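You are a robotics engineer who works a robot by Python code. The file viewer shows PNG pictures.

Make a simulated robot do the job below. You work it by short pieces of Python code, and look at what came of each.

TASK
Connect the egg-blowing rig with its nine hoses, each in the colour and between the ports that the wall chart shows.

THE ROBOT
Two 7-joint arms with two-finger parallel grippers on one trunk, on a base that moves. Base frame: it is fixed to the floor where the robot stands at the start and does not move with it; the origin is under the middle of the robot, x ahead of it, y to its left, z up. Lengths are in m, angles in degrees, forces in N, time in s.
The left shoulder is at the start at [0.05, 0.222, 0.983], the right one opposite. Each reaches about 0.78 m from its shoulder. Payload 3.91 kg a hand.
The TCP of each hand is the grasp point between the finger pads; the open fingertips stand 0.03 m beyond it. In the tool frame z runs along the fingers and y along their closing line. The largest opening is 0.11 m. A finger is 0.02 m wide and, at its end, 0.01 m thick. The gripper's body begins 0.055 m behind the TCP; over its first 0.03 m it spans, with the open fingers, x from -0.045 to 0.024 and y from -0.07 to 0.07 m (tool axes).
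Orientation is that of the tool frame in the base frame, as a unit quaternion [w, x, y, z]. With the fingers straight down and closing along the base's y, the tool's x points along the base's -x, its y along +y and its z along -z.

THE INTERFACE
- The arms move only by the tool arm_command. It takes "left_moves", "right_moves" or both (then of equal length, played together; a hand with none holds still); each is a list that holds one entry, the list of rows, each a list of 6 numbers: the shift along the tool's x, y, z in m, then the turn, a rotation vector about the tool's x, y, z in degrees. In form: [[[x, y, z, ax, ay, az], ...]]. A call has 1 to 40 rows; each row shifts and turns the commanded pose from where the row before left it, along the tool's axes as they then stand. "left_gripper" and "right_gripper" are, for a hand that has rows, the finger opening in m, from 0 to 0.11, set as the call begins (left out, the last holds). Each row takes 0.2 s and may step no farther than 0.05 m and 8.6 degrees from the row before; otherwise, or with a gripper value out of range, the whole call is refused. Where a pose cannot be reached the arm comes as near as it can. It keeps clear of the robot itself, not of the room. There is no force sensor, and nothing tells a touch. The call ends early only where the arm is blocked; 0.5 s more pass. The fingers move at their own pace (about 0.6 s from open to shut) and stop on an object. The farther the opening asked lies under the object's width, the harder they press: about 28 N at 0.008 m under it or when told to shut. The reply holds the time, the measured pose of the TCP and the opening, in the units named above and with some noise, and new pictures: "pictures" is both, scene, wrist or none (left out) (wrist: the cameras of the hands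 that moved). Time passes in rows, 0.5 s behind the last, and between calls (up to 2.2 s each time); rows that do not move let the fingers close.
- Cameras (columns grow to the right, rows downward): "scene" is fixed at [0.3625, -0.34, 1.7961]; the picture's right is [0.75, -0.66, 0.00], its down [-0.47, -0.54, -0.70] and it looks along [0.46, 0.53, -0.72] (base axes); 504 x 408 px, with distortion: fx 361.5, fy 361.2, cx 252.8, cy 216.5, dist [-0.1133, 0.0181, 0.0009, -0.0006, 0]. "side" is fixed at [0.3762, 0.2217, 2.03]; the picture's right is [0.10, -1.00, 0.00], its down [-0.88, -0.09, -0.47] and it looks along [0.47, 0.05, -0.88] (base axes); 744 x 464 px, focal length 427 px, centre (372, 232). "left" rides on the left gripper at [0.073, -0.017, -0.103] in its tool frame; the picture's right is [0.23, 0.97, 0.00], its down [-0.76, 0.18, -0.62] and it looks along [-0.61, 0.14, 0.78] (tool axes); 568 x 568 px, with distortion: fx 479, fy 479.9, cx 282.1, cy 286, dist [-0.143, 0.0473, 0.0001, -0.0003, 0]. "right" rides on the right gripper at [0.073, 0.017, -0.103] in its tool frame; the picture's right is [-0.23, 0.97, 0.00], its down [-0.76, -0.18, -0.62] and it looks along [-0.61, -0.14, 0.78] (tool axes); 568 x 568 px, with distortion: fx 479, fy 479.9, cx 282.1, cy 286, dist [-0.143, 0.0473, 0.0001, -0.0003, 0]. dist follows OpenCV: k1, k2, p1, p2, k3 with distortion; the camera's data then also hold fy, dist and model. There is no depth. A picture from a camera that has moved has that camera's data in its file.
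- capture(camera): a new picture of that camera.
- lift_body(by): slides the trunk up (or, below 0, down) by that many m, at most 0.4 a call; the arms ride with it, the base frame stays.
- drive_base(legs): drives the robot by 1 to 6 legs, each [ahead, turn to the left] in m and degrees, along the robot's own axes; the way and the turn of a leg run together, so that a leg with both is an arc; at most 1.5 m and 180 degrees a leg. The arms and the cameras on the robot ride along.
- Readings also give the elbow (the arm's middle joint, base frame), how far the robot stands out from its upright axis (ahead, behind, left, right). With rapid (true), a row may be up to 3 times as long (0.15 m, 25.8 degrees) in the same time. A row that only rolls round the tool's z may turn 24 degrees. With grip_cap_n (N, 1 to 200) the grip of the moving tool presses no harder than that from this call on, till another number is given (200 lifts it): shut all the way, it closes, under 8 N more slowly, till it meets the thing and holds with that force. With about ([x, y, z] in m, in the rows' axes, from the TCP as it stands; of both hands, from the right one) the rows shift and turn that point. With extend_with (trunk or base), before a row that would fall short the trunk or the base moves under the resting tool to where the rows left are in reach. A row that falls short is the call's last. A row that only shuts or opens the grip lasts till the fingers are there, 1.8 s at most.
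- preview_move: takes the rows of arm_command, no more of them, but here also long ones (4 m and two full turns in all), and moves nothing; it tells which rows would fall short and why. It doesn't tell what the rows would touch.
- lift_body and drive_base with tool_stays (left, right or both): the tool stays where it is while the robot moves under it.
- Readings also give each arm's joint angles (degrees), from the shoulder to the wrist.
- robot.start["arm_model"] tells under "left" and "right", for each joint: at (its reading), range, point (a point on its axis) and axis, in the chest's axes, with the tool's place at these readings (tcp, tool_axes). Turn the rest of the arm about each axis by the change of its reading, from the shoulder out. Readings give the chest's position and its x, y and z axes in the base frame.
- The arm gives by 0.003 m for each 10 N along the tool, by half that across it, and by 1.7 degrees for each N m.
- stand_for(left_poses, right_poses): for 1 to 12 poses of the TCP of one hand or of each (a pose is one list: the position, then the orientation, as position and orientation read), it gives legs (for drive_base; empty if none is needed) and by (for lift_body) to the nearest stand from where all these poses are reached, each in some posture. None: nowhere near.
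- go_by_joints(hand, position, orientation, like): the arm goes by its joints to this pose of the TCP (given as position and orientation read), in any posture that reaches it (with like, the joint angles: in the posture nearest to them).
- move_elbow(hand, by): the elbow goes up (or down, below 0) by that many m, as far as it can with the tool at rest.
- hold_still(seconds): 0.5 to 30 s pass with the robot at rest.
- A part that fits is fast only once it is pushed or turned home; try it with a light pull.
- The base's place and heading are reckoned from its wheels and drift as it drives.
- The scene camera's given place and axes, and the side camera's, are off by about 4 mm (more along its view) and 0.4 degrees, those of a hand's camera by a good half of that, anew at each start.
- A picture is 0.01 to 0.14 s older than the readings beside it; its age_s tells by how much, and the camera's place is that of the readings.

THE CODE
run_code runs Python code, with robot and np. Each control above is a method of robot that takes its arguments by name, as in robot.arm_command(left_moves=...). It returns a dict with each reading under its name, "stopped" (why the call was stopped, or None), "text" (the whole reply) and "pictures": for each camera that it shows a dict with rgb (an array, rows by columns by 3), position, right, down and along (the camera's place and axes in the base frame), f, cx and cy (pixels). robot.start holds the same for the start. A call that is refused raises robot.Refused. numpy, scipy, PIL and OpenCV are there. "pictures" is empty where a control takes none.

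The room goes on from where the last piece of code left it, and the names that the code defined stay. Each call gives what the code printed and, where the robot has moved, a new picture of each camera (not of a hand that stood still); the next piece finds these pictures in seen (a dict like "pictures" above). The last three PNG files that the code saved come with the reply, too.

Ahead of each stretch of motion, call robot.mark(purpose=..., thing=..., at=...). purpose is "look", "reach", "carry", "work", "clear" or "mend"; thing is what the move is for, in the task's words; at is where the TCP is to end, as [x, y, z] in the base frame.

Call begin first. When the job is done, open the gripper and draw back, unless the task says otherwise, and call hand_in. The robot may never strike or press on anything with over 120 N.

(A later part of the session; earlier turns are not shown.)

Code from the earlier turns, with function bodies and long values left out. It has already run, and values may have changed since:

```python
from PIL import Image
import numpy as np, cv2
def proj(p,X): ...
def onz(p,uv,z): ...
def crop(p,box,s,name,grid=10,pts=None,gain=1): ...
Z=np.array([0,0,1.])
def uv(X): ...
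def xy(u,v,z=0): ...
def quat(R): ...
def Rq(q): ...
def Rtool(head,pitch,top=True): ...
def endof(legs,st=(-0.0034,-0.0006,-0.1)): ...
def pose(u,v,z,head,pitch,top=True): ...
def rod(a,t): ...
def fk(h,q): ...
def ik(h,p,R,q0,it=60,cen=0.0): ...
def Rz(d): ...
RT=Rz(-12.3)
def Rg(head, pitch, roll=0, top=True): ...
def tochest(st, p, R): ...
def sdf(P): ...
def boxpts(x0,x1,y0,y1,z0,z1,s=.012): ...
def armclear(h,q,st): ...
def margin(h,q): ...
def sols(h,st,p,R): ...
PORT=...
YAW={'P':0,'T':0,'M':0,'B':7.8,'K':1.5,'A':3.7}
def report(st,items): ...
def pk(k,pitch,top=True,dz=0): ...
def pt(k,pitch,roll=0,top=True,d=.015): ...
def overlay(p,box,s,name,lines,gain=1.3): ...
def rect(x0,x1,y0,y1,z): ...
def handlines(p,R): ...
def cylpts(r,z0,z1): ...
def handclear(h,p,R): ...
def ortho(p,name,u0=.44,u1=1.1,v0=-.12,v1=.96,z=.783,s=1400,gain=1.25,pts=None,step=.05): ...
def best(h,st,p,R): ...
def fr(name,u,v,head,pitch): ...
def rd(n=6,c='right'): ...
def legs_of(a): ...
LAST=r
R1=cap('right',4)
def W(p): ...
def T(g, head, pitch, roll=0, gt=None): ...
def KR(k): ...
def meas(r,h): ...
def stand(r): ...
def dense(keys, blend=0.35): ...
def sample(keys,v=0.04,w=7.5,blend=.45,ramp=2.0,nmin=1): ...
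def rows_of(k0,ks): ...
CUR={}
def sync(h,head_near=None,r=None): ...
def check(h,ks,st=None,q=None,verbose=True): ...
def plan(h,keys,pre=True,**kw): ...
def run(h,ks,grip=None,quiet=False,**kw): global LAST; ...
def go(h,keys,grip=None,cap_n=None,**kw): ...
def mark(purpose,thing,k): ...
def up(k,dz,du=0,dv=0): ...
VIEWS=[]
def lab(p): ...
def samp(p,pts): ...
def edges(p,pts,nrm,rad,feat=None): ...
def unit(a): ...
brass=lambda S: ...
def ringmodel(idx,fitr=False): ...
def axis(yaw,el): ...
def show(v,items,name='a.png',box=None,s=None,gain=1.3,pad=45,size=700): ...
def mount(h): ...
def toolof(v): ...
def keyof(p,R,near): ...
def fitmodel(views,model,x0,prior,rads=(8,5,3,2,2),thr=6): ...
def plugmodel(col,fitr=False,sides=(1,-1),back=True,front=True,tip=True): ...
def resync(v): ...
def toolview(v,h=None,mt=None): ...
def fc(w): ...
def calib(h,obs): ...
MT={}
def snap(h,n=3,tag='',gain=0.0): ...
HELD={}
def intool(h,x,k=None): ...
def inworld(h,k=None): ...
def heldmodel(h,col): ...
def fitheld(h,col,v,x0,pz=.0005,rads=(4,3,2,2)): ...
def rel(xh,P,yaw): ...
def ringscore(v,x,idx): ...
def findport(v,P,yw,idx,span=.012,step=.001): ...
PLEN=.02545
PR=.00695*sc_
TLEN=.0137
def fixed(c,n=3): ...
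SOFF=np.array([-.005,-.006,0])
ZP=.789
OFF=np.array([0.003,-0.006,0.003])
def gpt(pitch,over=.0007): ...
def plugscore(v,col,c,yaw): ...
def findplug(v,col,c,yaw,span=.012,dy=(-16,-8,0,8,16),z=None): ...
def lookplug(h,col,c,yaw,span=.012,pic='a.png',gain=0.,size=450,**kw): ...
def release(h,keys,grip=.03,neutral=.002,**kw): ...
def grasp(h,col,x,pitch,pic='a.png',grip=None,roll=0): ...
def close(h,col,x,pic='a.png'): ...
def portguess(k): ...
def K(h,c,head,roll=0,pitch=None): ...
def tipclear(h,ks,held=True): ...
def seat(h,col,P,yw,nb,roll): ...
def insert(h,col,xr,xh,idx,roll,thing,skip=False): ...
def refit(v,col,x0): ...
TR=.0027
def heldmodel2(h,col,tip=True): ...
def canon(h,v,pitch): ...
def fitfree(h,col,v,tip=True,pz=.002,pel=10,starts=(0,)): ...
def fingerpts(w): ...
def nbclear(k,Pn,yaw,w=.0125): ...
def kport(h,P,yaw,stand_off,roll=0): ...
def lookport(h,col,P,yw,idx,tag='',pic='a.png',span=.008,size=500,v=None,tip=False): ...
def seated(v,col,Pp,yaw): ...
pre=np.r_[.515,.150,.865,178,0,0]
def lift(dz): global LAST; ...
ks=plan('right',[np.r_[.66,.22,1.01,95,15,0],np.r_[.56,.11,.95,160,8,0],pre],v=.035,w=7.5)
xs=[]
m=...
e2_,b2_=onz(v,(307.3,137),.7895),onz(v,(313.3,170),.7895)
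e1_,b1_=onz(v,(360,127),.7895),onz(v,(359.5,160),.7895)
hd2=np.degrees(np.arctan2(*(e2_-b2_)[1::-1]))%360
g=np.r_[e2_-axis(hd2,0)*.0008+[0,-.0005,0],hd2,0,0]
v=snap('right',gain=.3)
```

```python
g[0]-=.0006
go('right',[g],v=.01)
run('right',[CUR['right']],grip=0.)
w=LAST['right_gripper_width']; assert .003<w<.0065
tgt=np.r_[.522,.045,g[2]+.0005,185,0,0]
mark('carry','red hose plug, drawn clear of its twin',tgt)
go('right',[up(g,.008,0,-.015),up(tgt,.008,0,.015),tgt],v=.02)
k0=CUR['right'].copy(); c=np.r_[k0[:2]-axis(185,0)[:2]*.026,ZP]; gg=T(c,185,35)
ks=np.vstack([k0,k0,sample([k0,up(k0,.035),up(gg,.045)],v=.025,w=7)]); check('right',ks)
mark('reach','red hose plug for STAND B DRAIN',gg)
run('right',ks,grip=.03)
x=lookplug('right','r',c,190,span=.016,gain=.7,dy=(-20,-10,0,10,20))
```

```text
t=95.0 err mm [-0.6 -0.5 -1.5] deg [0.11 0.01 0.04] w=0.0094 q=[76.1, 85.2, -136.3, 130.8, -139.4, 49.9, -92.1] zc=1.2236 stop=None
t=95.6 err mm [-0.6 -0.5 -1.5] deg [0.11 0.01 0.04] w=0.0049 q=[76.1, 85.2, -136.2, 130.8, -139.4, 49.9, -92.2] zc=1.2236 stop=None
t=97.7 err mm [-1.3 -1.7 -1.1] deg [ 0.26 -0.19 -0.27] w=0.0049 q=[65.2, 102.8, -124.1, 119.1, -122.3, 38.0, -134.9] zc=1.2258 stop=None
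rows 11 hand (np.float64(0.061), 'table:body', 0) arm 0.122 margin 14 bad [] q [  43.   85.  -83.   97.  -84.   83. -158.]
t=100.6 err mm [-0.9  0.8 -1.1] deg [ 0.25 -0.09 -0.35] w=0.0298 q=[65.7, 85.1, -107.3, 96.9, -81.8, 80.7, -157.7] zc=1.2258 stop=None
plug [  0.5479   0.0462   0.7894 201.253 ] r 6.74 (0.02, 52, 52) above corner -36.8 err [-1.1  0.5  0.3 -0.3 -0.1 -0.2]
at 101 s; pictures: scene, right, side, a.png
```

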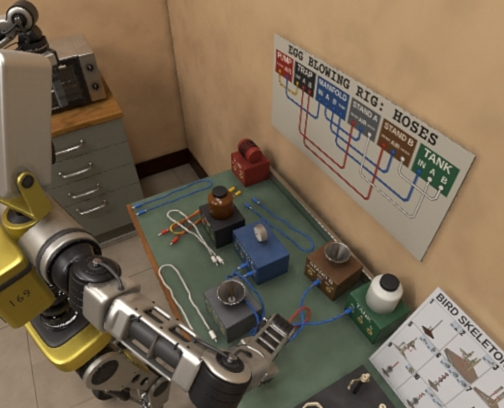

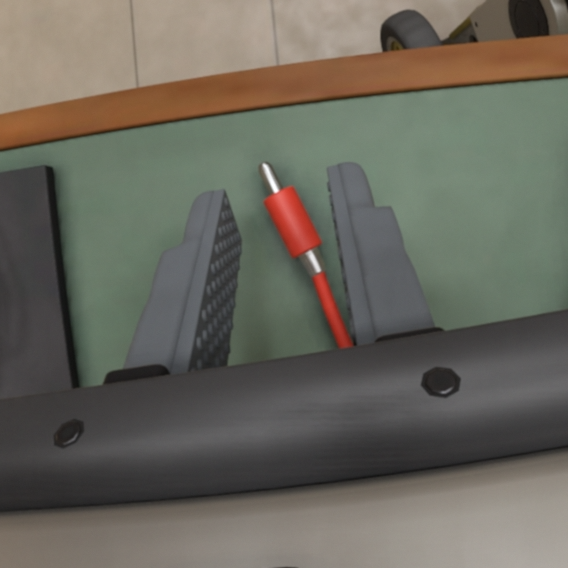

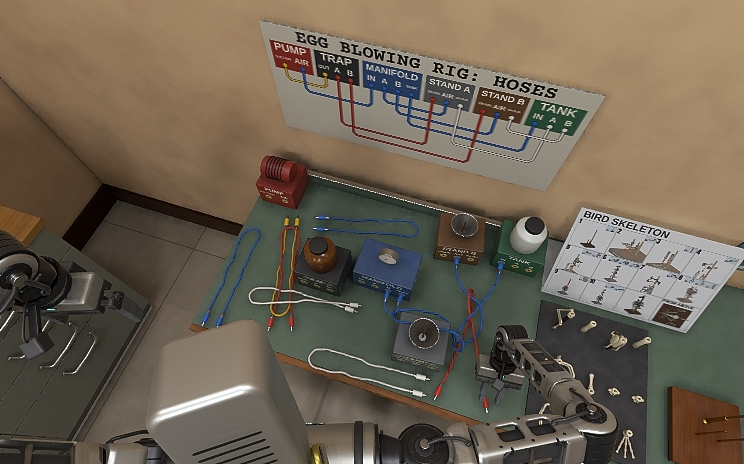

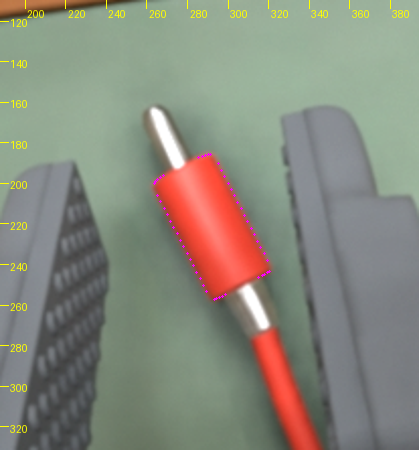

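```python
for hd in (201,196):
    g=T(x[:3],hd,35); print(hd,robot.preview_move(right_moves=[rows_of(CUR['right'],[up(g,.012),g])])['text']); check('right',[up(g,.012),g])
for kk,i in (('B_drain',1),('B_air',0),('B_water',-1)): PORT[kk][:2]=np.array([.9335,.2133])+i*.042*axis(97.3,0)[:2]-OFF[:2]
YAW['B']=7.3; YAW['K']=-.7
for kk,i in (('K_in',0),('K_A',-1),('K_B',-2)): PORT[kk][:2]=np.array([.9562,.0778])+i*.042*axis(89.3,0)[:2]-OFF[:2]
P,yw=portguess('B_drain'); HELD['right']=(gpt(35,0),axis(0,35))
for roll in (0,10,18):
    kk=kport('right',P,yw,-TLEN,roll); k2=kport('right',P,yw,.014,roll); print(roll,handclear('right',kk[:3]-OFF,KR(kk)),handclear('right',k2[:3]-OFF,KR(k2)),nbclear(kk,portguess('B_air')[0],yw,.026))
```

```text
201 every row is in reach
rows 2 hand (np.float64(0.046), 'table:body', 1) arm 0.074 margin 8 bad [] q [  58.   78. -105.   95.  -91.   77. -164.]
196 every row is in reach
rows 2 hand (np.float64(0.046), 'table:body', 1) arm 0.084 margin 9 bad [] q [  57.   78. -105.   93.  -88.   77. -163.]
0 (np.float64(0.015470951098127815), 'M:body') (np.float64(0.018944732954011174), 'M:body') 0.008104485200892625
10 (np.float64(0.026680963779504997), 'M:body') (np.float64(0.030159109492301626), 'M:body') 0.0047994317861864
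18 (np.float64(0.03600932278997706), 'B:body') (np.float64(0.03995932177054319), 'M:body') 0.002968948489401696
at 101 s; pictures: scene, side
```

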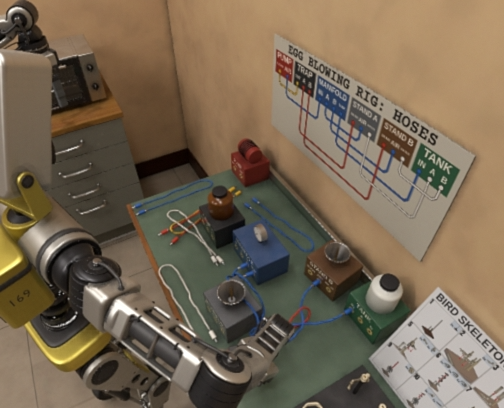

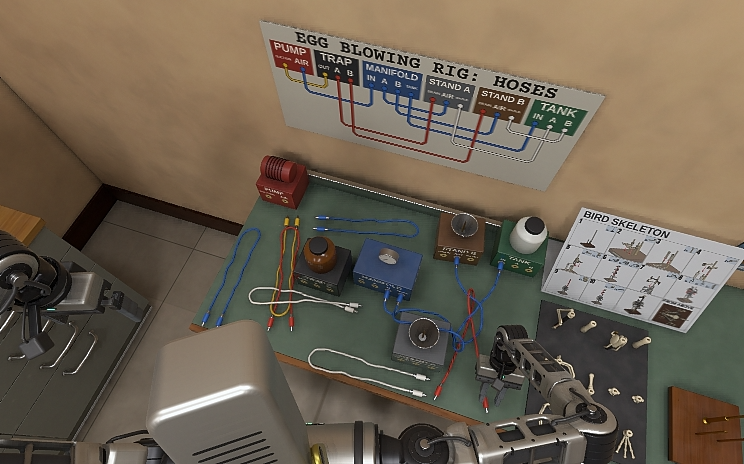

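```python
grasp('right','r',x,35,pic=None)
ROLL=5; k=kport('right',P,yw,.014,ROLL)
ks=plan('right',[K('right',[.57,.07,.90],180),K('right',[.68,.13,.96],105),K('right',[.82,.23,.935],35),up(k,.025,-.012),k],v=.03,w=7)
assert tipclear('right',ks)>.008
```

```text
rows 2 hand (np.float64(0.046), 'table:body', 1) arm 0.073 margin 8 bad [] q [  58.   78. -105.   95.  -92.   77. -164.]
t=102.4 err mm [ 0.  -1.6 -1.1] deg [ 0.27  0.1  -0.03] w=0.0298 q=[61.0, 77.2, -109.5, 94.0, -90.4, 76.7, -164.9] zc=1.2258 stop=None
plug [  0.5482   0.0474   0.7893 201.2903] r 6.73 (0.02, 52, 52) above corner 7.9 err [-0.1 -1.8 -0.4 -0.   0.1 -0.2]
t=103.3 err mm [-0.2  0.2  0.2] deg [0.06 0.04 0.04] w=0.0125 q=[61.0, 77.2, -109.5, 94.3, -90.8, 76.5, -164.5] zc=1.2257 stop=None
held (array([-0.0004,  0.0005,  0.0268]), array([ 0.8185, -0.0083,  0.5744])) (0.23, 32, 32) [-0.4  0.3  0.2  0.5 -0.1]
rows 32 hand (np.float64(0.024), 'M:body', 31) arm 0.058 margin 9 bad [] q [  54.   56.  -80.   80. -136.   39.   58.]
preview: every row is in reach
fingers/plug (0.014, 'B', 31)
at 103 s; pictures: scene, right, side
```

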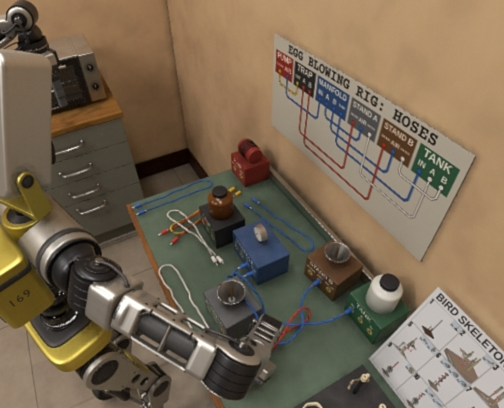

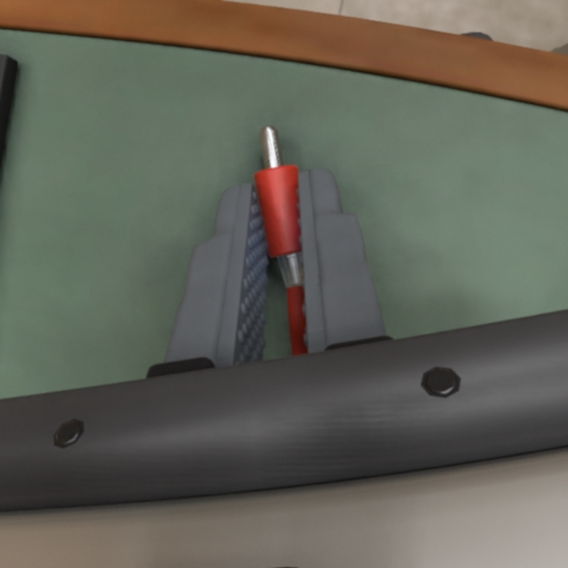

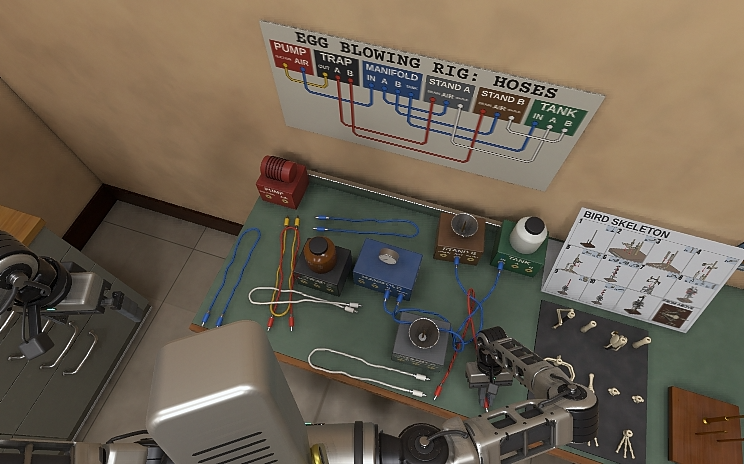

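```python
mark('carry','red hose to STAND B DRAIN',kport('right',P,yw,-TLEN,ROLL))
run('right',ks)
snap('right',1,gain=.7)
xr,xh=lookport('right','r',P,yw,[0,-1,-2],span=.012,pic=None); print(fitfree('right','r',VIEWS[-1],True,starts=(0,-8,8))[1:3])
```

```text
t=110.1 err mm [-0.4  0.9 -1.1] deg [0.07 0.01 0.46] w=0.0125 q=[63.8, 55.7, -95.1, 79.8, -133.7, 35.0, 64.0] zc=1.2255 stop=None
port [0.9281 0.2535 0.8234 7.26  ] (0.07, 89, 120) plug moved [-0.3  0.   0.1 -0.  -0. ] (0.06, 32, 32) tip rel [-14.35   2.18  -0.36] yaw/el rel 0.3 -0.1 err [-0.2  0.2 -0.2]
(array([-0.2, -0.1,  0.6, -0.7,  4.5]), (0.12, 41, 41))
at 110 s; pictures: scene, right, side
```

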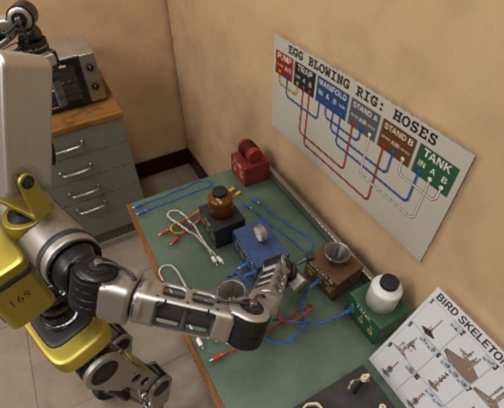

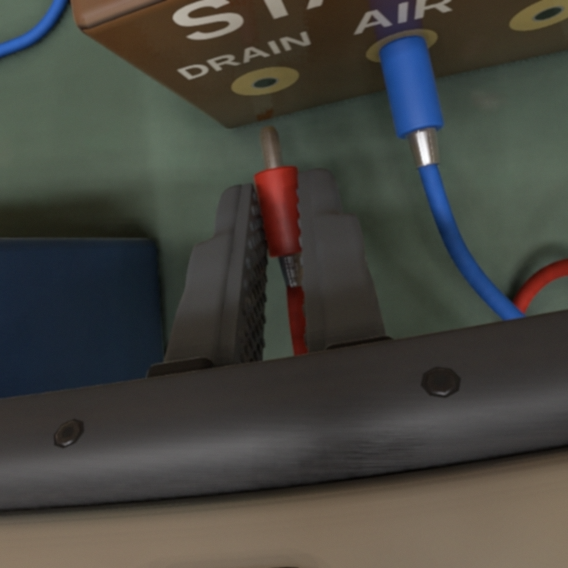

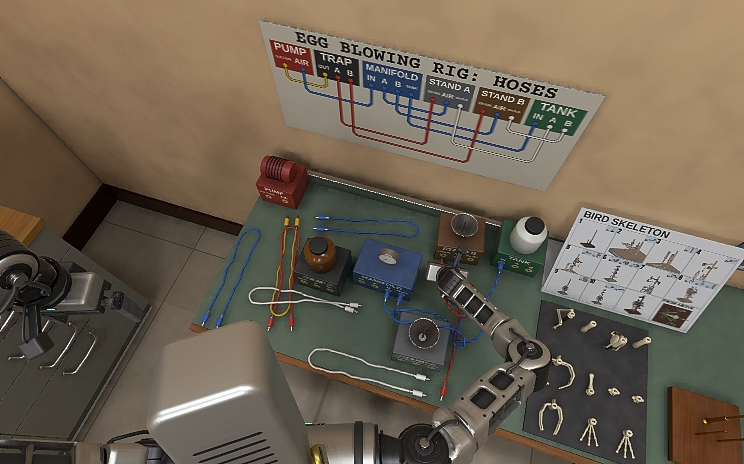

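```python
AIM=.0006
def insert(h,col,xr,xh,idx,roll,thing,skip=False,nb=None):
    HELD[h]=intool(h,xh); P,yw=xr[:3].copy(),xr[3]; nb=nb or [i for i in idx if i!=0]
    dz=Rg(yw,0,roll)[:,2]*-AIM; n=axis(yw,0)
    mark('work',thing,kport(h,P,yw,-TLEN,roll))
    def off(xr,xh):
        r=rel(xh,xr[:3],xr[3]); return r,np.hypot(r[1]-1e3*dz@np.cross(Z,n),r[2]-1e3*dz[2])
    if not skip:
        run(h,sample([CUR[h],kport(h,P+dz,yw,.007,roll),kport(h,P+dz,yw,.002,roll)],v=.007,ramp=1),quiet=True)
        xr,xh=lookport(h,col,P,yw,idx,pic=None,span=.004); P=xr[:3].copy()
    r,o=off(xr,xh); assert o<5 and -7<r[0]<0.5
    for i in range(2):
        if o<1.1: break
        run(h,[kport(h,P+dz,yw,min(.002,max(.001,-r[0]/1e3-.0005)),roll)],quiet=True)
        xr,xh=lookport(h,col,P,yw,idx,pic=None,span=.004); P=xr[:3].copy(); r,o=off(xr,xh)
    first=[.0013] if o>.6 and r[0]<-1.3 else []
    run(h,[kport(h,P+dz,yw,d,roll) for d in first+[.0002,-.002,-.0045]],quiet=True)
    xr,xh=lookport(h,col,P,yw,idx,pic=None,span=.005); r=rel(xh,xr[:3],xr[3])
    if r[0]<1.5:
        crop(VIEWS[-1],(215,85,325,195),6,'a.png',gain=2); print('NOT IN'); return False
    return seat(h,col,P+dz,yw,nb,roll)
def seat(h,col,P,yw,nb,roll,ds=(-.008,-.012,-.0165,-.0205)):
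    n=axis(yw,0); d=ds[-1]
    run(h,[kport(h,P,yw,d_,roll) for d_ in ds],quiet=True)
    xr,xh=lookport(h,col,P+n*.006,yw,nb,pic=None,span=.004); r=rel(xh,xr[:3],xr[3])
    while r[0]<13.15-.3*max(0,r[2]-.6) and d>-.0235:
        d-=.0025; run(h,[kport(h,P,yw,d,roll)],quiet=True); r_=r[0]; xr,xh=lookport(h,col,xr[:3]+n*.002,yw,nb,pic=None,span=.004); r=rel(xh,xr[:3],xr[3])
        if r[0]-r_<.15: break
    if r[0]<12.8: crop(VIEWS[-1],(215,115,325,225),6,'a.png',gain=2); print('NOT HOME'); return False
    r0=r[0]
    run(h,[kport(h,P,yw,d_,roll) for d_ in(-.016,-.0115)],quiet=True)
    xr,xh=lookport(h,col,P-n*.002,yw,nb,pic=None,span=.004); r=rel(xh,xr[:3],xr[3]); ok=r[0]>max(12.7,r0-.5)
    crop(VIEWS[-1],(215,135,335,205),3,'a.png',gain=1.8,grid=0)
    print('HOLDS' if ok else 'CAME LOOSE',r0,r[0]); return ok
insert('right','r',xr,xh,[0,-1,-2],ROLL,'red hose into STAND B DRAIN',nb=[0,-1,-2])
ortho(fixed('side'),'b.png',.46,1.0,-.08,.45,z=.788,s=1500)
```

```text
port [0.9284 0.2534 0.8239 7.3652] (0.22, 85, 120) plug moved [-0.   0.   0.  -0.1 -0. ] (0.08, 32, 32) tip rel [-2.33 -0.01  0.09] yaw/el rel -0.2 -0.0 err [ 0.5  0.9 -0.2]
port [0.9297 0.2536 0.8235 7.3132] (0.16, 73, 120) plug moved [-0.   0.   0.   0.1 -0. ] (0.07, 32, 32) tip rel [ 3.12 -0.02  1.07] yaw/el rel 0.1 0.0 err [-0.9  0.6  0.2]
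  free fit [-0.2  0.1 -0.4  0.3  0.7] (0.08, 32, 32)
port [0.9335 0.2544 0.8253 8.3879] (0.48, 21, 120) plug moved [-0.2  0.1 -0.1  0.2  0.1] (0.26, 32, 32) tip rel [15.11 -0.51 -0.87] yaw/el rel -1.0 0.1 err [-6.7 -0.4  0.1]
  free fit [-0.1  0.1 -0.3  0.1  1.1] (0.07, 32, 32)
port [0.9264 0.2536 0.8247 7.1712] (0.21, 35, 120) plug moved [-0.2  0.1 -0.1  0.   0.1] (0.25, 32, 32) tip rel [13.29 -0.34 -0.2 ] yaw/el rel 0.1 0.1 err [ 1.5  0.5 -0.1]
CAME LOOSE 15.11 13.29
at 114 s; pictures: scene, right, side, a.png, b.png
```

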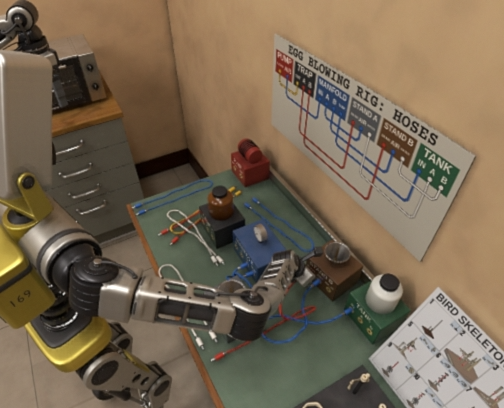

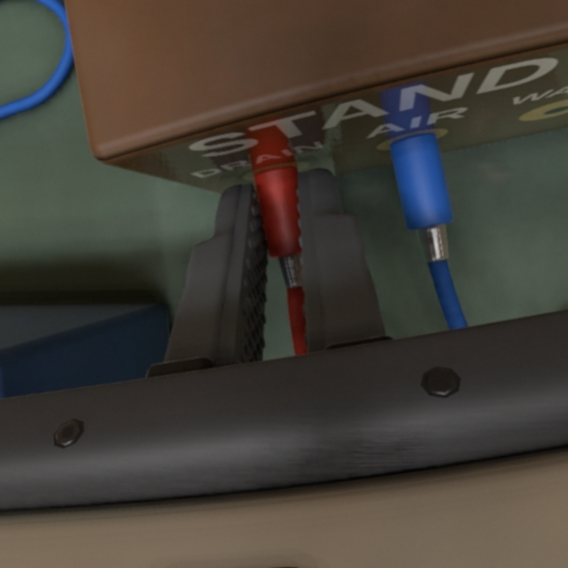

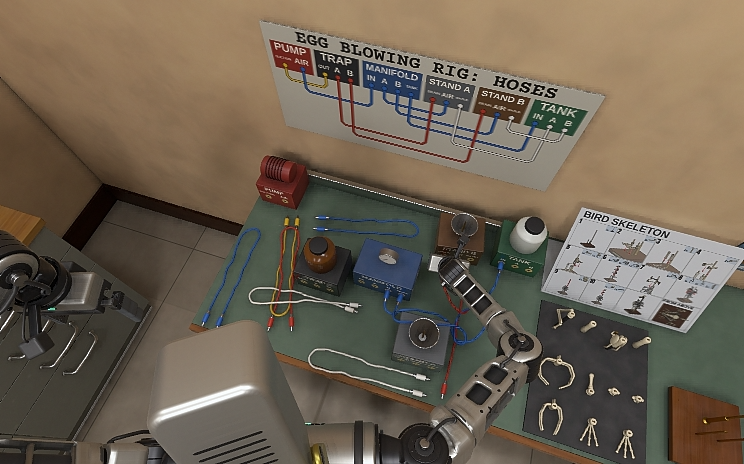

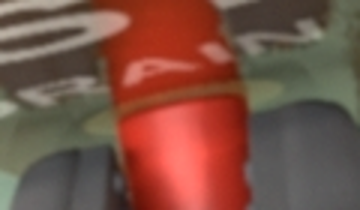

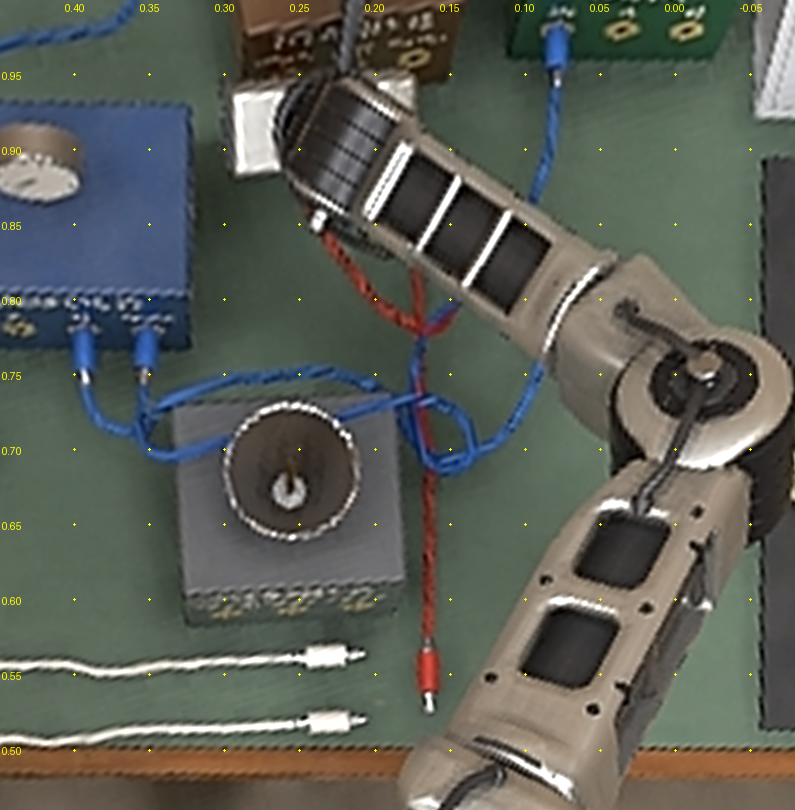

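```python
def shift(va,vb,box):
    A=cv2.cvtColor(va['rgb'],cv2.COLOR_RGB2GRAY).astype(np.float32)[box[1]:box[3],box[0]:box[2]];B=cv2.cvtColor(vb['rgb'],cv2.COLOR_RGB2GRAY).astype(np.float32)[box[1]:box[3],box[0]:box[2]]
    return np.round(cv2.phaseCorrelate(A,B,cv2.createHanningWindow(A.shape[::-1],cv2.CV_32F))[0],2)
va,vb=VIEWS[-2],VIEWS[-1]
print(shift(va,vb,(170,110,255,190)),shift(va,vb,(350,90,480,180)))
m=plugmodel('b',True,tip=False); m2=lambda x,v:m(np.r_[x[:6],PLEN,TR,TLEN],v)[:-1]
n=axis(7.3,0)
for v_,Pp in ((va,np.array([.9355,.254,.8238])),(vb,np.array([.9264,.2536,.8238]))):
    xb,e=fitmodel([v_],m2,np.r_[Pp-.042*axis(97.3,0)-n*.013,7.3,0,PR],[.003,.003,.002,3,2,.0002],rads=(7,4,3,2)); xk=inworld('right',v_['cmd']); print(xb,e,'red ahead of blue by mm',(xk[:3]-xb[:3])@n*1000)
im=Image.new('RGB',(1160,330)); im.paste(crop(va,(180,110,470,275),2,None,gain=1.8,grid=20),(0,0)); im.paste(crop(vb,(180,110,470,275),2,None,gain=1.8,grid=20),(580,0)); im.save('a.png')
```

```text
[-0.46 -1.53] [-0.04 -0.86]
[0.9277 0.211  0.8245 7.8392 0.0646 0.0068] (0.02, 52, 52) red ahead of blue by mm 0.1857598385620458
[0.9189 0.2099 0.8242 7.9723 0.2591 0.0068] (0.02, 52, 52) red ahead of blue by mm 0.0698267952463987
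at 114 s; pictures: a.png
```

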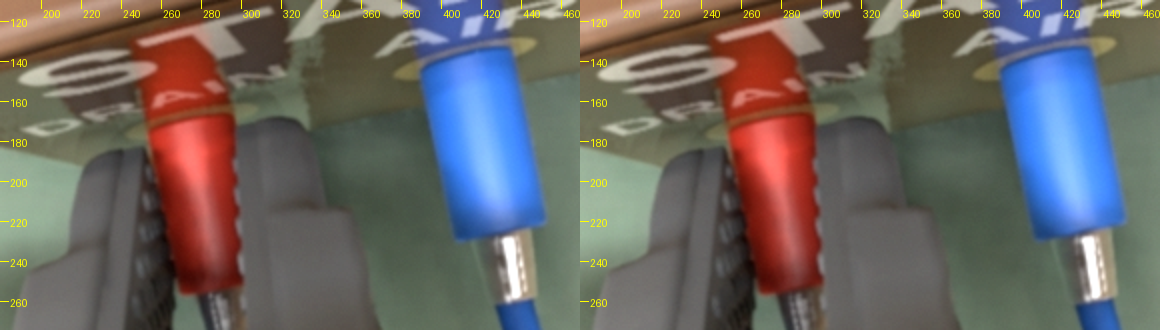

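```python
c=np.array([.556,.165,ZP])+SOFF
def Tc(corner,head,pitch): R=Rg(head,pitch); return np.r_[np.array(corner)-R@[-.01,0,.03],head,pitch,0]
pre=Tc([c[0]+.003,c[1]-.006,.825],180,0); print(handclear('right',Tc([c[0]+.003,c[1],.784],180,0)[:3]-OFF,Rg(180,0)))
ks=release('right',[np.r_[.80,.20,.96,35,30,0],np.r_[.65,.11,.99,115,12,0],np.r_[.55,.12,.92,172,3,0],pre],grip=.026,v=.04,w=7.5); assert tipclear('right',ks[3:],False)>.004
print(robot.preview_move(right_moves=[rows_of(CUR['right'],ks)])['text'])
mark('reach','red hose plug for TRAP B',pre)
run('right',ks,grip=.026)
x=lookplug('right','r',c,180,gain=.7,pic=None)
ortho(fixed('side'),'b.png',.46,1.0,-.08,.45,z=.788,s=1500)
```

```text
(np.float64(0.0024376598279850317), 'A:body')
rows 29 hand (np.float64(0.022), 'M:body', 0) arm 0.076 margin 9 bad [] q [  45.   92.  -93.  132. -126.   56. -109.]
fingers/plug (0.025, 'B', 0)
every row is in reach
t=120.5 err mm [-1.8 -0.3 -1.4] deg [0.11 0.01 0.01] w=0.0265 q=[61.8, 92.4, -109.2, 132.9, -125.7, 56.4, -109.3] zc=1.2221 stop=None
plug [  0.5487   0.1616   0.7886 181.2719] r 6.82 (0.02, 40, 52) above corner -36.2 err [-2.1 -0.6 -0.4 -0.  -0.  -0.1]
at 120 s; pictures: scene, right, side, b.png
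```

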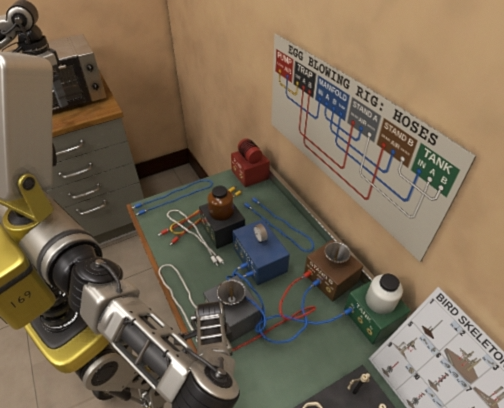

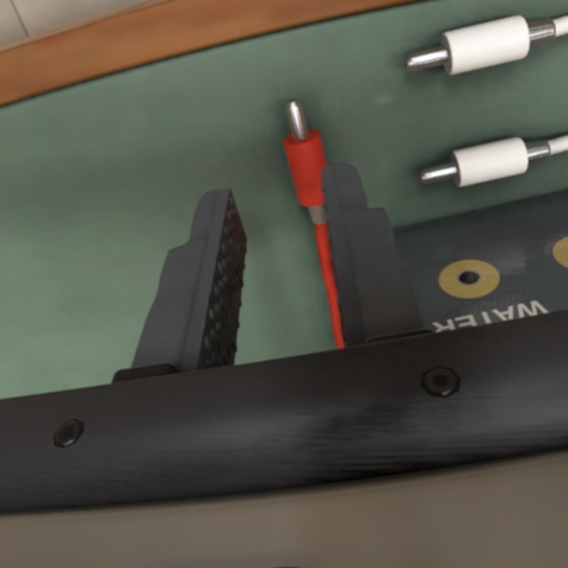

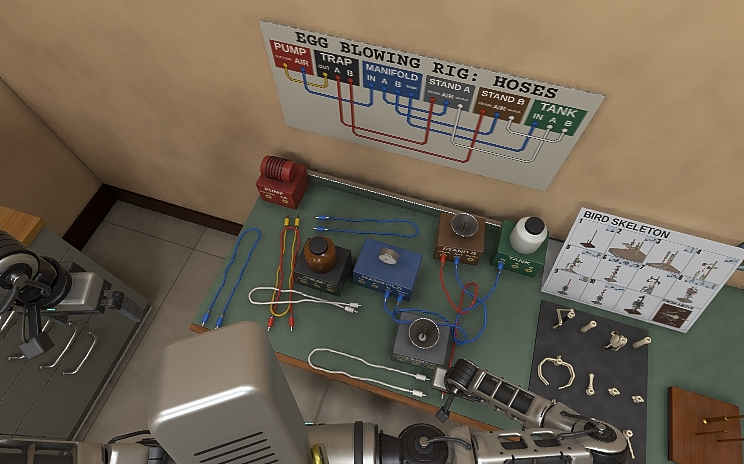

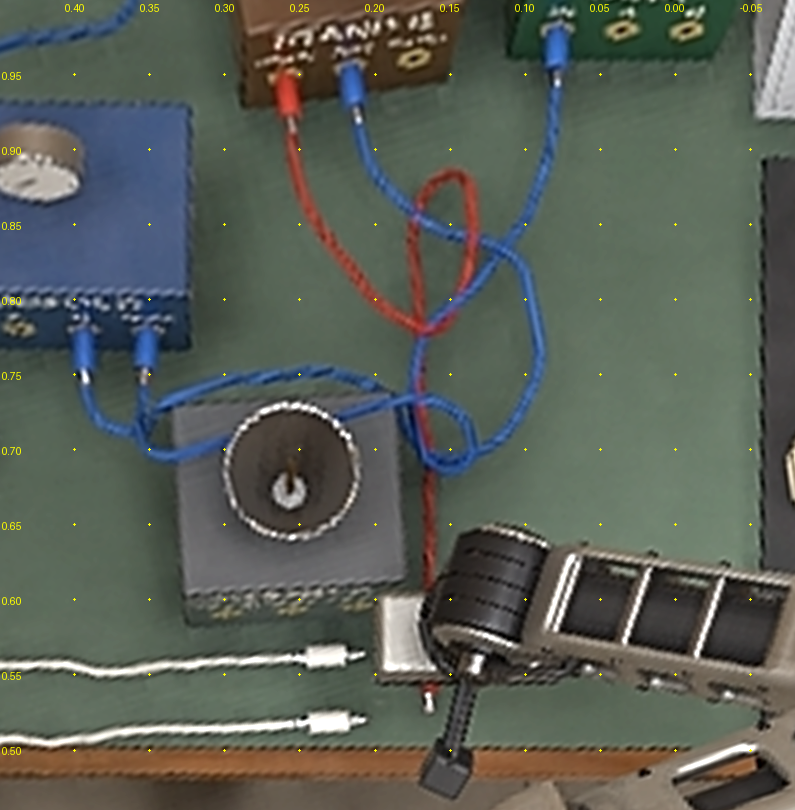

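```python
k1=Tc([x[0]-.004,x[1]-.002,.7850],181,0)
ks=sample([CUR['right'],up(k1,.012),k1],v=.018); check('right',ks); run('right',ks,quiet=True)
A=np.r_[x[0]-.004,x[1]-.002,.785,181,0]; B=np.r_[x[0]+.002,x[1]-.035,.785,186,8]; C=np.r_[x[0]+.008,x[1]-.062,.785,190,38]
pts=sample([np.r_[A,0],np.r_[B,0],np.r_[C,0]],v=.012,w=5); ks=np.array([Tc(p[:3],p[3],p[4]) for p in pts]); check('right',ks)
run('right',ks,grip=.021)
c=np.r_[C[:2]+axis(190,0)[:2]*.006,ZP]
x=lookplug('right','r',c,190,span=.01,gain=.5,size=500)
```

```text
rows 5 hand (np.float64(0.01), 'A:body', 3) arm 0.074 margin 11 bad [] q [  46.   86. -101.  128. -133.   52. -104.]
rows 11 hand (np.float64(0.006), 'A:body', 4) arm 0.048 margin 17 bad [] q [  50.   73.  -93.   93.  -85.   83. -153.]
t=124.7 err mm [ 1.4  0.9 -0.2] deg [ 0.04  0.07 -0.02] w=0.0215 q=[65.4, 71.7, -112.2, 92.3, -80.8, 78.2, -154.2] zc=1.2236 stop=None
plug [  0.5613   0.1051   0.7901 200.7409] r 6.56 (0.04, 36, 52) above corner 4.9 err [ 1.4  0.9  0.5 -0.1  0.1 -0. ]
at 125 s; pictures: scene, right, side, a.png
```

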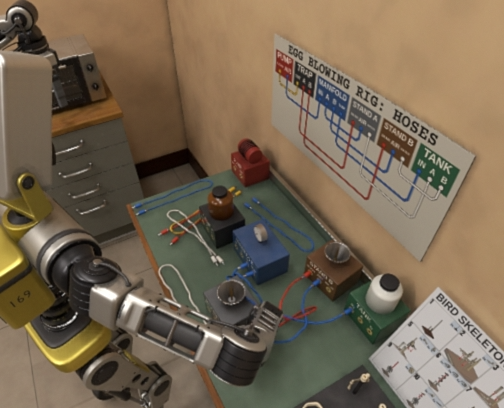

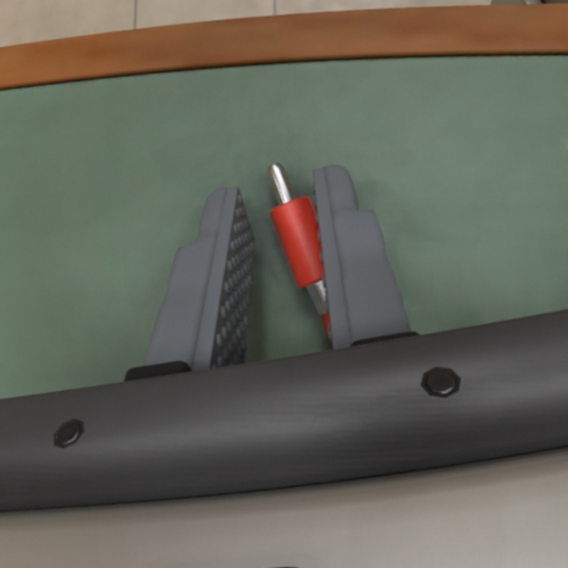

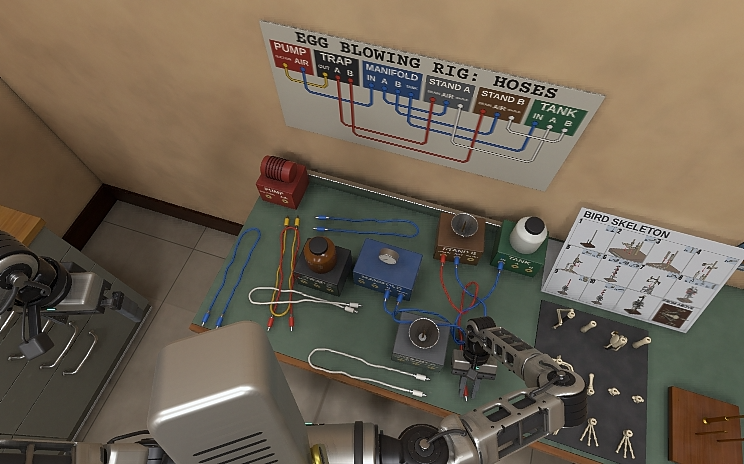

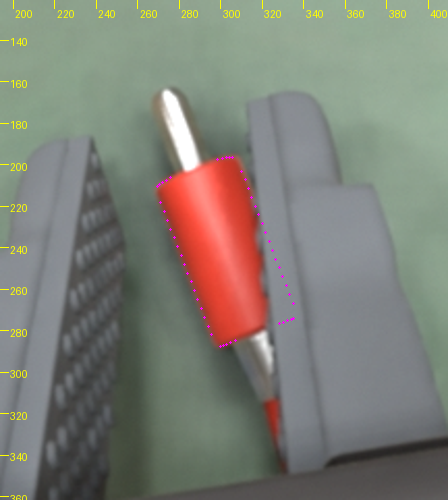

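```python
g=T(x[:3]-[0,.001,.0004],198,38); print(handclear('right',g[:3]-OFF,KR(g)))
go('right',[up(g,.002),g],v=.008,w=4)
v=snap('right'); xh,e,m=fitheld('right','r',v,np.r_[x[:5]],.002,rads=(8,5,3,2)); print(xh,e,(xh[2]-(CUR['right'][:3]+KR(CUR['right'])@[-.01,0,.03])[2])*1e3)
close('right','r',xh)
print(fitfree('right','r',VIEWS[-1],False,pz=.002,pel=.5)[1:3])
# refresh the trap's and Stand A's ports from the hand pictures
xa,e=findport(VIEWS[-4],np.r_[PORT['A_water'][:2]+OFF[:2],.8235],3.7,[0,1],.01); print('A_water',xa,e)
```

```text
(np.float64(0.0014860433448584953), 'A:body')
t=126.2 err mm [1.3 0.5 0.4] deg [ 0.75 -0.22 -0.6 ] w=0.0214 q=[67.1, 68.4, -114.4, 91.9, -83.3, 78.6, -157.4] zc=1.2259 stop=None
[  0.5615   0.1055   0.7878 200.9456   0.0327] (0.05, 32, 32) 6.059246599879109
t=126.7 err mm [1.2 0.4 0.5] deg [ 0.43 -0.42 -0.59] w=0.0124 q=[67.2, 68.5, -114.4, 92.1, -83.6, 78.6, -156.9] zc=1.2259 stop=None
held (array([-0.0022,  0.0003,  0.0282]), array([0.7879, 0.0113, 0.6157])) (0.1, 32, 32) [-0.1  0.3  0.2 -0.6 -0. ]
(array([-0.2, -0.1,  0.7, -0.3,  0. ]), (0.06, 32, 32))
A_water [0.5857 0.2109 0.8243 2.9553] (0.03, 51, 80)
at 127 s; pictures: scene, right, side, a.png
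```

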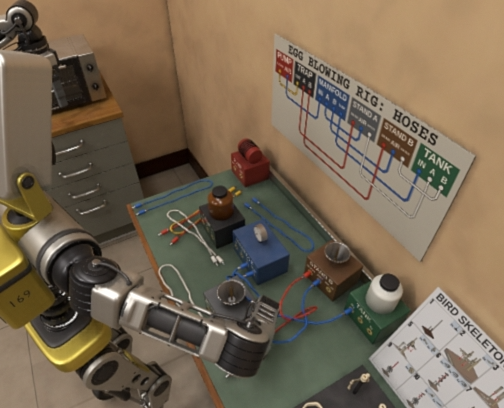

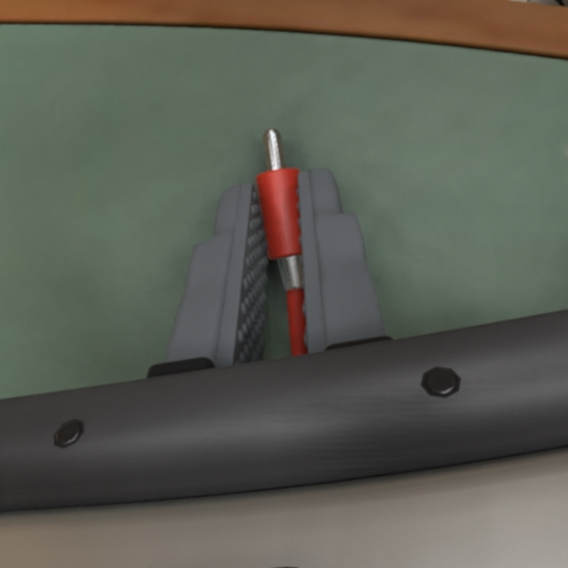

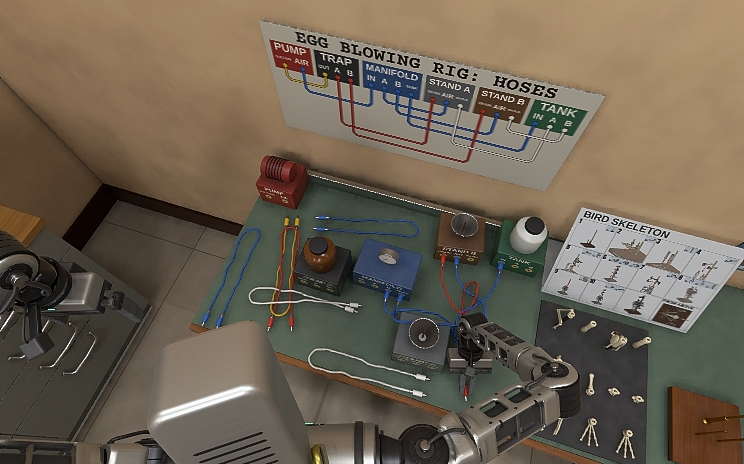

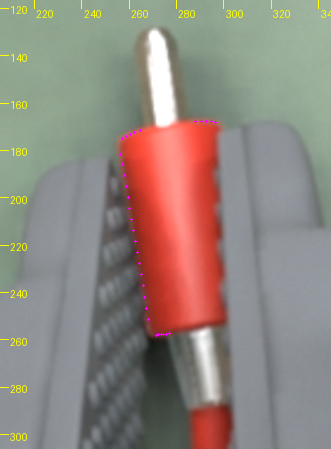

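```python
def conv(p,h):
    q=dict(p); q['h']=h
    for k in ('position','right','down','along'): q[k]=RT.T@p[k]
    pt_,R=toolof(q); t,Rm=MT[h]; q['position']=pt_+R@t; return q
xt,e=findport(conv(R1,'right'),np.r_[PORT['T_A'][:2]+OFF[:2],.8235],0,[0,1,-1],.008); print(xt,e)
for kk,i in (('T_out',1),('T_A',0),('T_B',-1)): PORT[kk][:2]=xt[:2]+i*.042*axis(90+xt[3],0)[:2]-OFF[:2]
YAW['T']=xt[3]
for kk,i in (('A_drain',2),('A_air',1),('A_water',0)): PORT[kk][:2]=xa[:2]+i*.042*axis(93,0)[:2]-OFF[:2]
YAW['A']=3.0
_run=run
def run(h,ks,grip=None,quiet=False,minc=.005,**kw):
    ks=np.atleast_2d(ks); c0=handclear(h,CUR[h][:3]-OFF,KR(CUR[h]))[0]
    c=min(handclear(h,k[:3]-OFF,KR(k)) for k in ks); assert c[0]>=min(minc,c0-.0005),c
    return _run(h,ks,grip,quiet,**kw)
P,yw=portguess('T_B'); ROLL=0; k=kport('right',P,yw,.014,ROLL)
ks=plan('right',[K('right',[.555,.085,.84],188),K('right',[.60,.09,.95],155),K('right',[.72,.17,.985],105),K('right',[.745,.33,.975],85)],v=.028,w=6.5)
assert tipclear('right',ks)>.012
mark('carry','red hose to TRAP B',kport('right',P,yw,-TLEN,ROLL))
run('right',ks)
v=snap('right'); print(v['err'],fitfree('right','r',v,True,starts=(0,-8,8))[1:3])
crop(fixed('scene'),(190,235,370,375),5,'a.png',gain=1.3)
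```

```text
[ 0.7139  0.5923  0.8244 -0.6417] (0.3, 120, 120)
rows 22 hand (np.float64(0.006), 'A:body', 0) arm 0.037 margin 16 bad [] q [ 71.  72. -82. 104. -72.  52. -45.]
preview: every row is in reach
fingers/plug (0.051, 'A', 0)
t=131.5 err mm [ 1.4 -0.3 -2. ] deg [-0.34 -0.11 -0.19] w=0.0125 q=[86.7, 72.3, -100.7, 103.8, -67.3, 47.3, -46.8] zc=1.2242 stop=None
[ 0.0013 -0.0012 -0.0018 -0.1706 -0.3196 -0.1964] (array([-0.1, -1.6,  2. ,  3.6,  5.4]), (0.56, 35, 41))
at 134 s; pictures: scene, right, side, a.png
```

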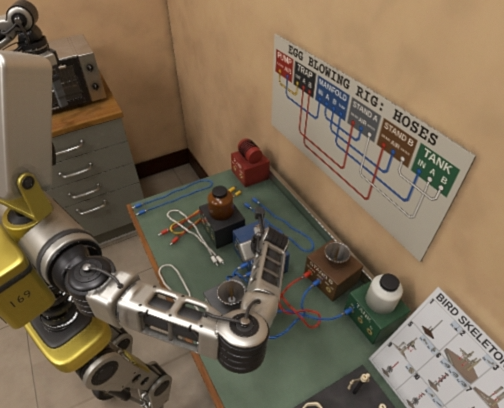

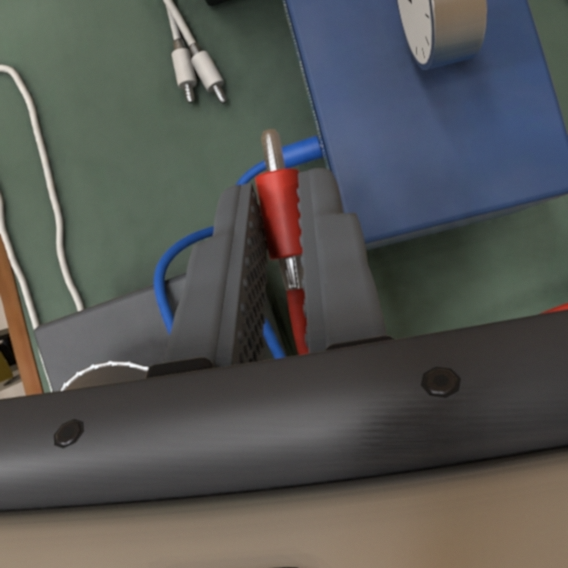

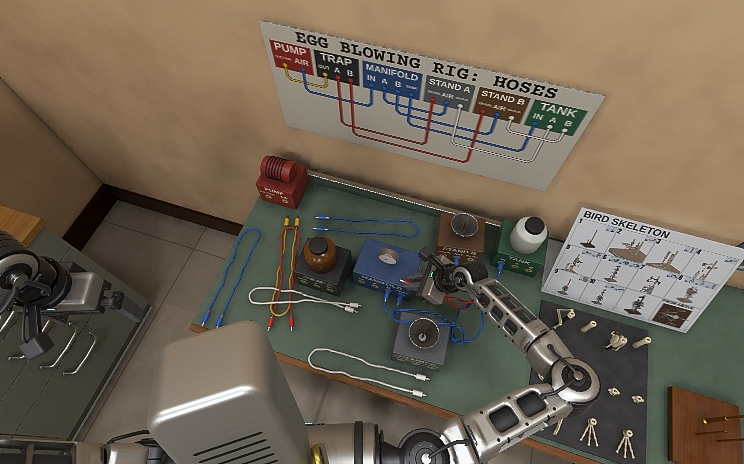

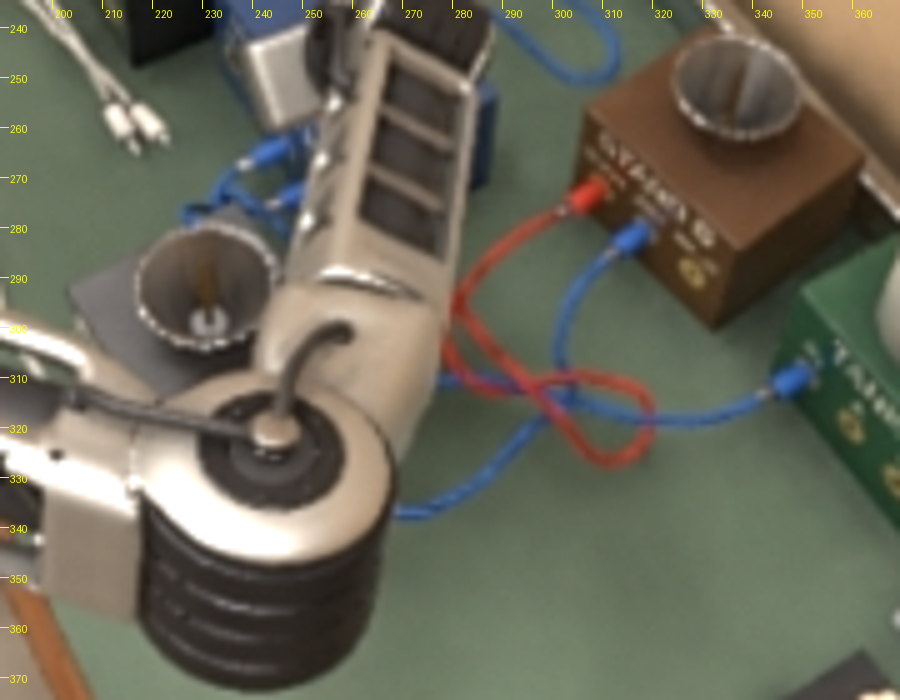

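```python
ks=plan('right',[K('right',[.69,.45,.95],55),K('right',[.662,.535,.885],12),up(k,.01,-.006),k],v=.025,w=6)
assert tipclear('right',ks)>.01
run('right',ks)
snap('right',1,gain=.7)
xr,xh=lookport('right','r',P,yw,[0,1,2],span=.012,pic=None); print(fitfree('right','r',VIEWS[-1],True,starts=(0,-8,8))[1:3])
```

```text
rows 18 hand (np.float64(0.064), 'T:body', 17) arm 0.125 margin 11 bad [] q [  73.    4. -116.   89. -143.   81.  123.]
preview: every row is in reach
fingers/plug (0.012, 'T', 17)
t=137.6 err mm [ 1.6  1.  -2.1] deg [-0.23 -0.17  0.31] w=0.0125 q=[64.9, 7.3, -105.7, 87.8, -151.7, 86.2, 114.4] zc=1.2239 stop=None
port [ 0.7139  0.5511  0.8242 -1.0002] (0.06, 112, 120) plug moved [-0.5  0.1  0.1  0.9 -0. ] (0.14, 32, 32) tip rel [-13.34   0.35  -1.47] yaw/el rel 1.5 0.1 err [ 0.6  0.3 -0.4]
(array([-0.7, -0.2,  2. ,  0.2,  6.5]), (0.08, 41, 41))
at 138 s; pictures: scene, right, side
```

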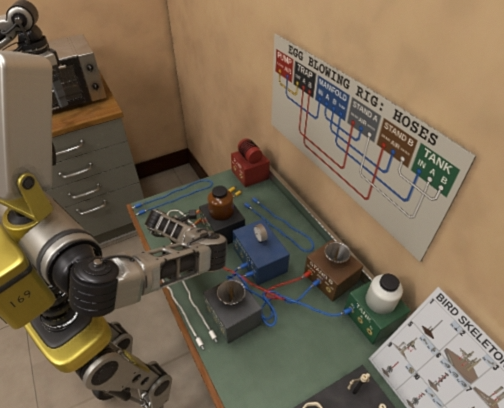

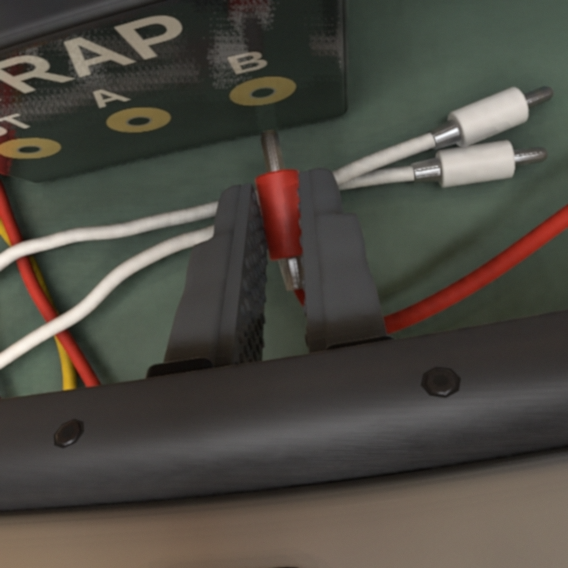

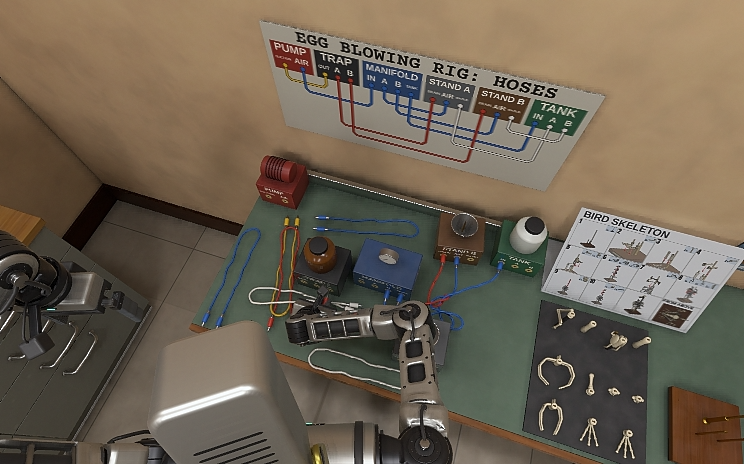

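```python
Cn=fixed('scene',6); crop(Cn,(215,250,365,340),9,'a.png',gain=1.3)
S=fixed('side',4); crop(S,(400,240,520,345),8,'b.png',gain=1.3)
im=Image.new('RGB',(900,640))
for i,vw in enumerate((VIEWS[-5],VIEWS[-1])): im.paste(crop(vw,(230,115,320,275),4,None,gain=1.6,grid=20),(i*400,0))
im.crop((0,0,760,640)).save('c.png'); print([(w['tag'],w['w']) for w in VIEWS[-6:]])
```

```text
[('', 0.0215), ('', 0.0214), ('', 0.0124), ('', 0.0125), ('', 0.0125), ('', 0.0125)]
at 138 s; pictures: a.png, b.png, c.png
```

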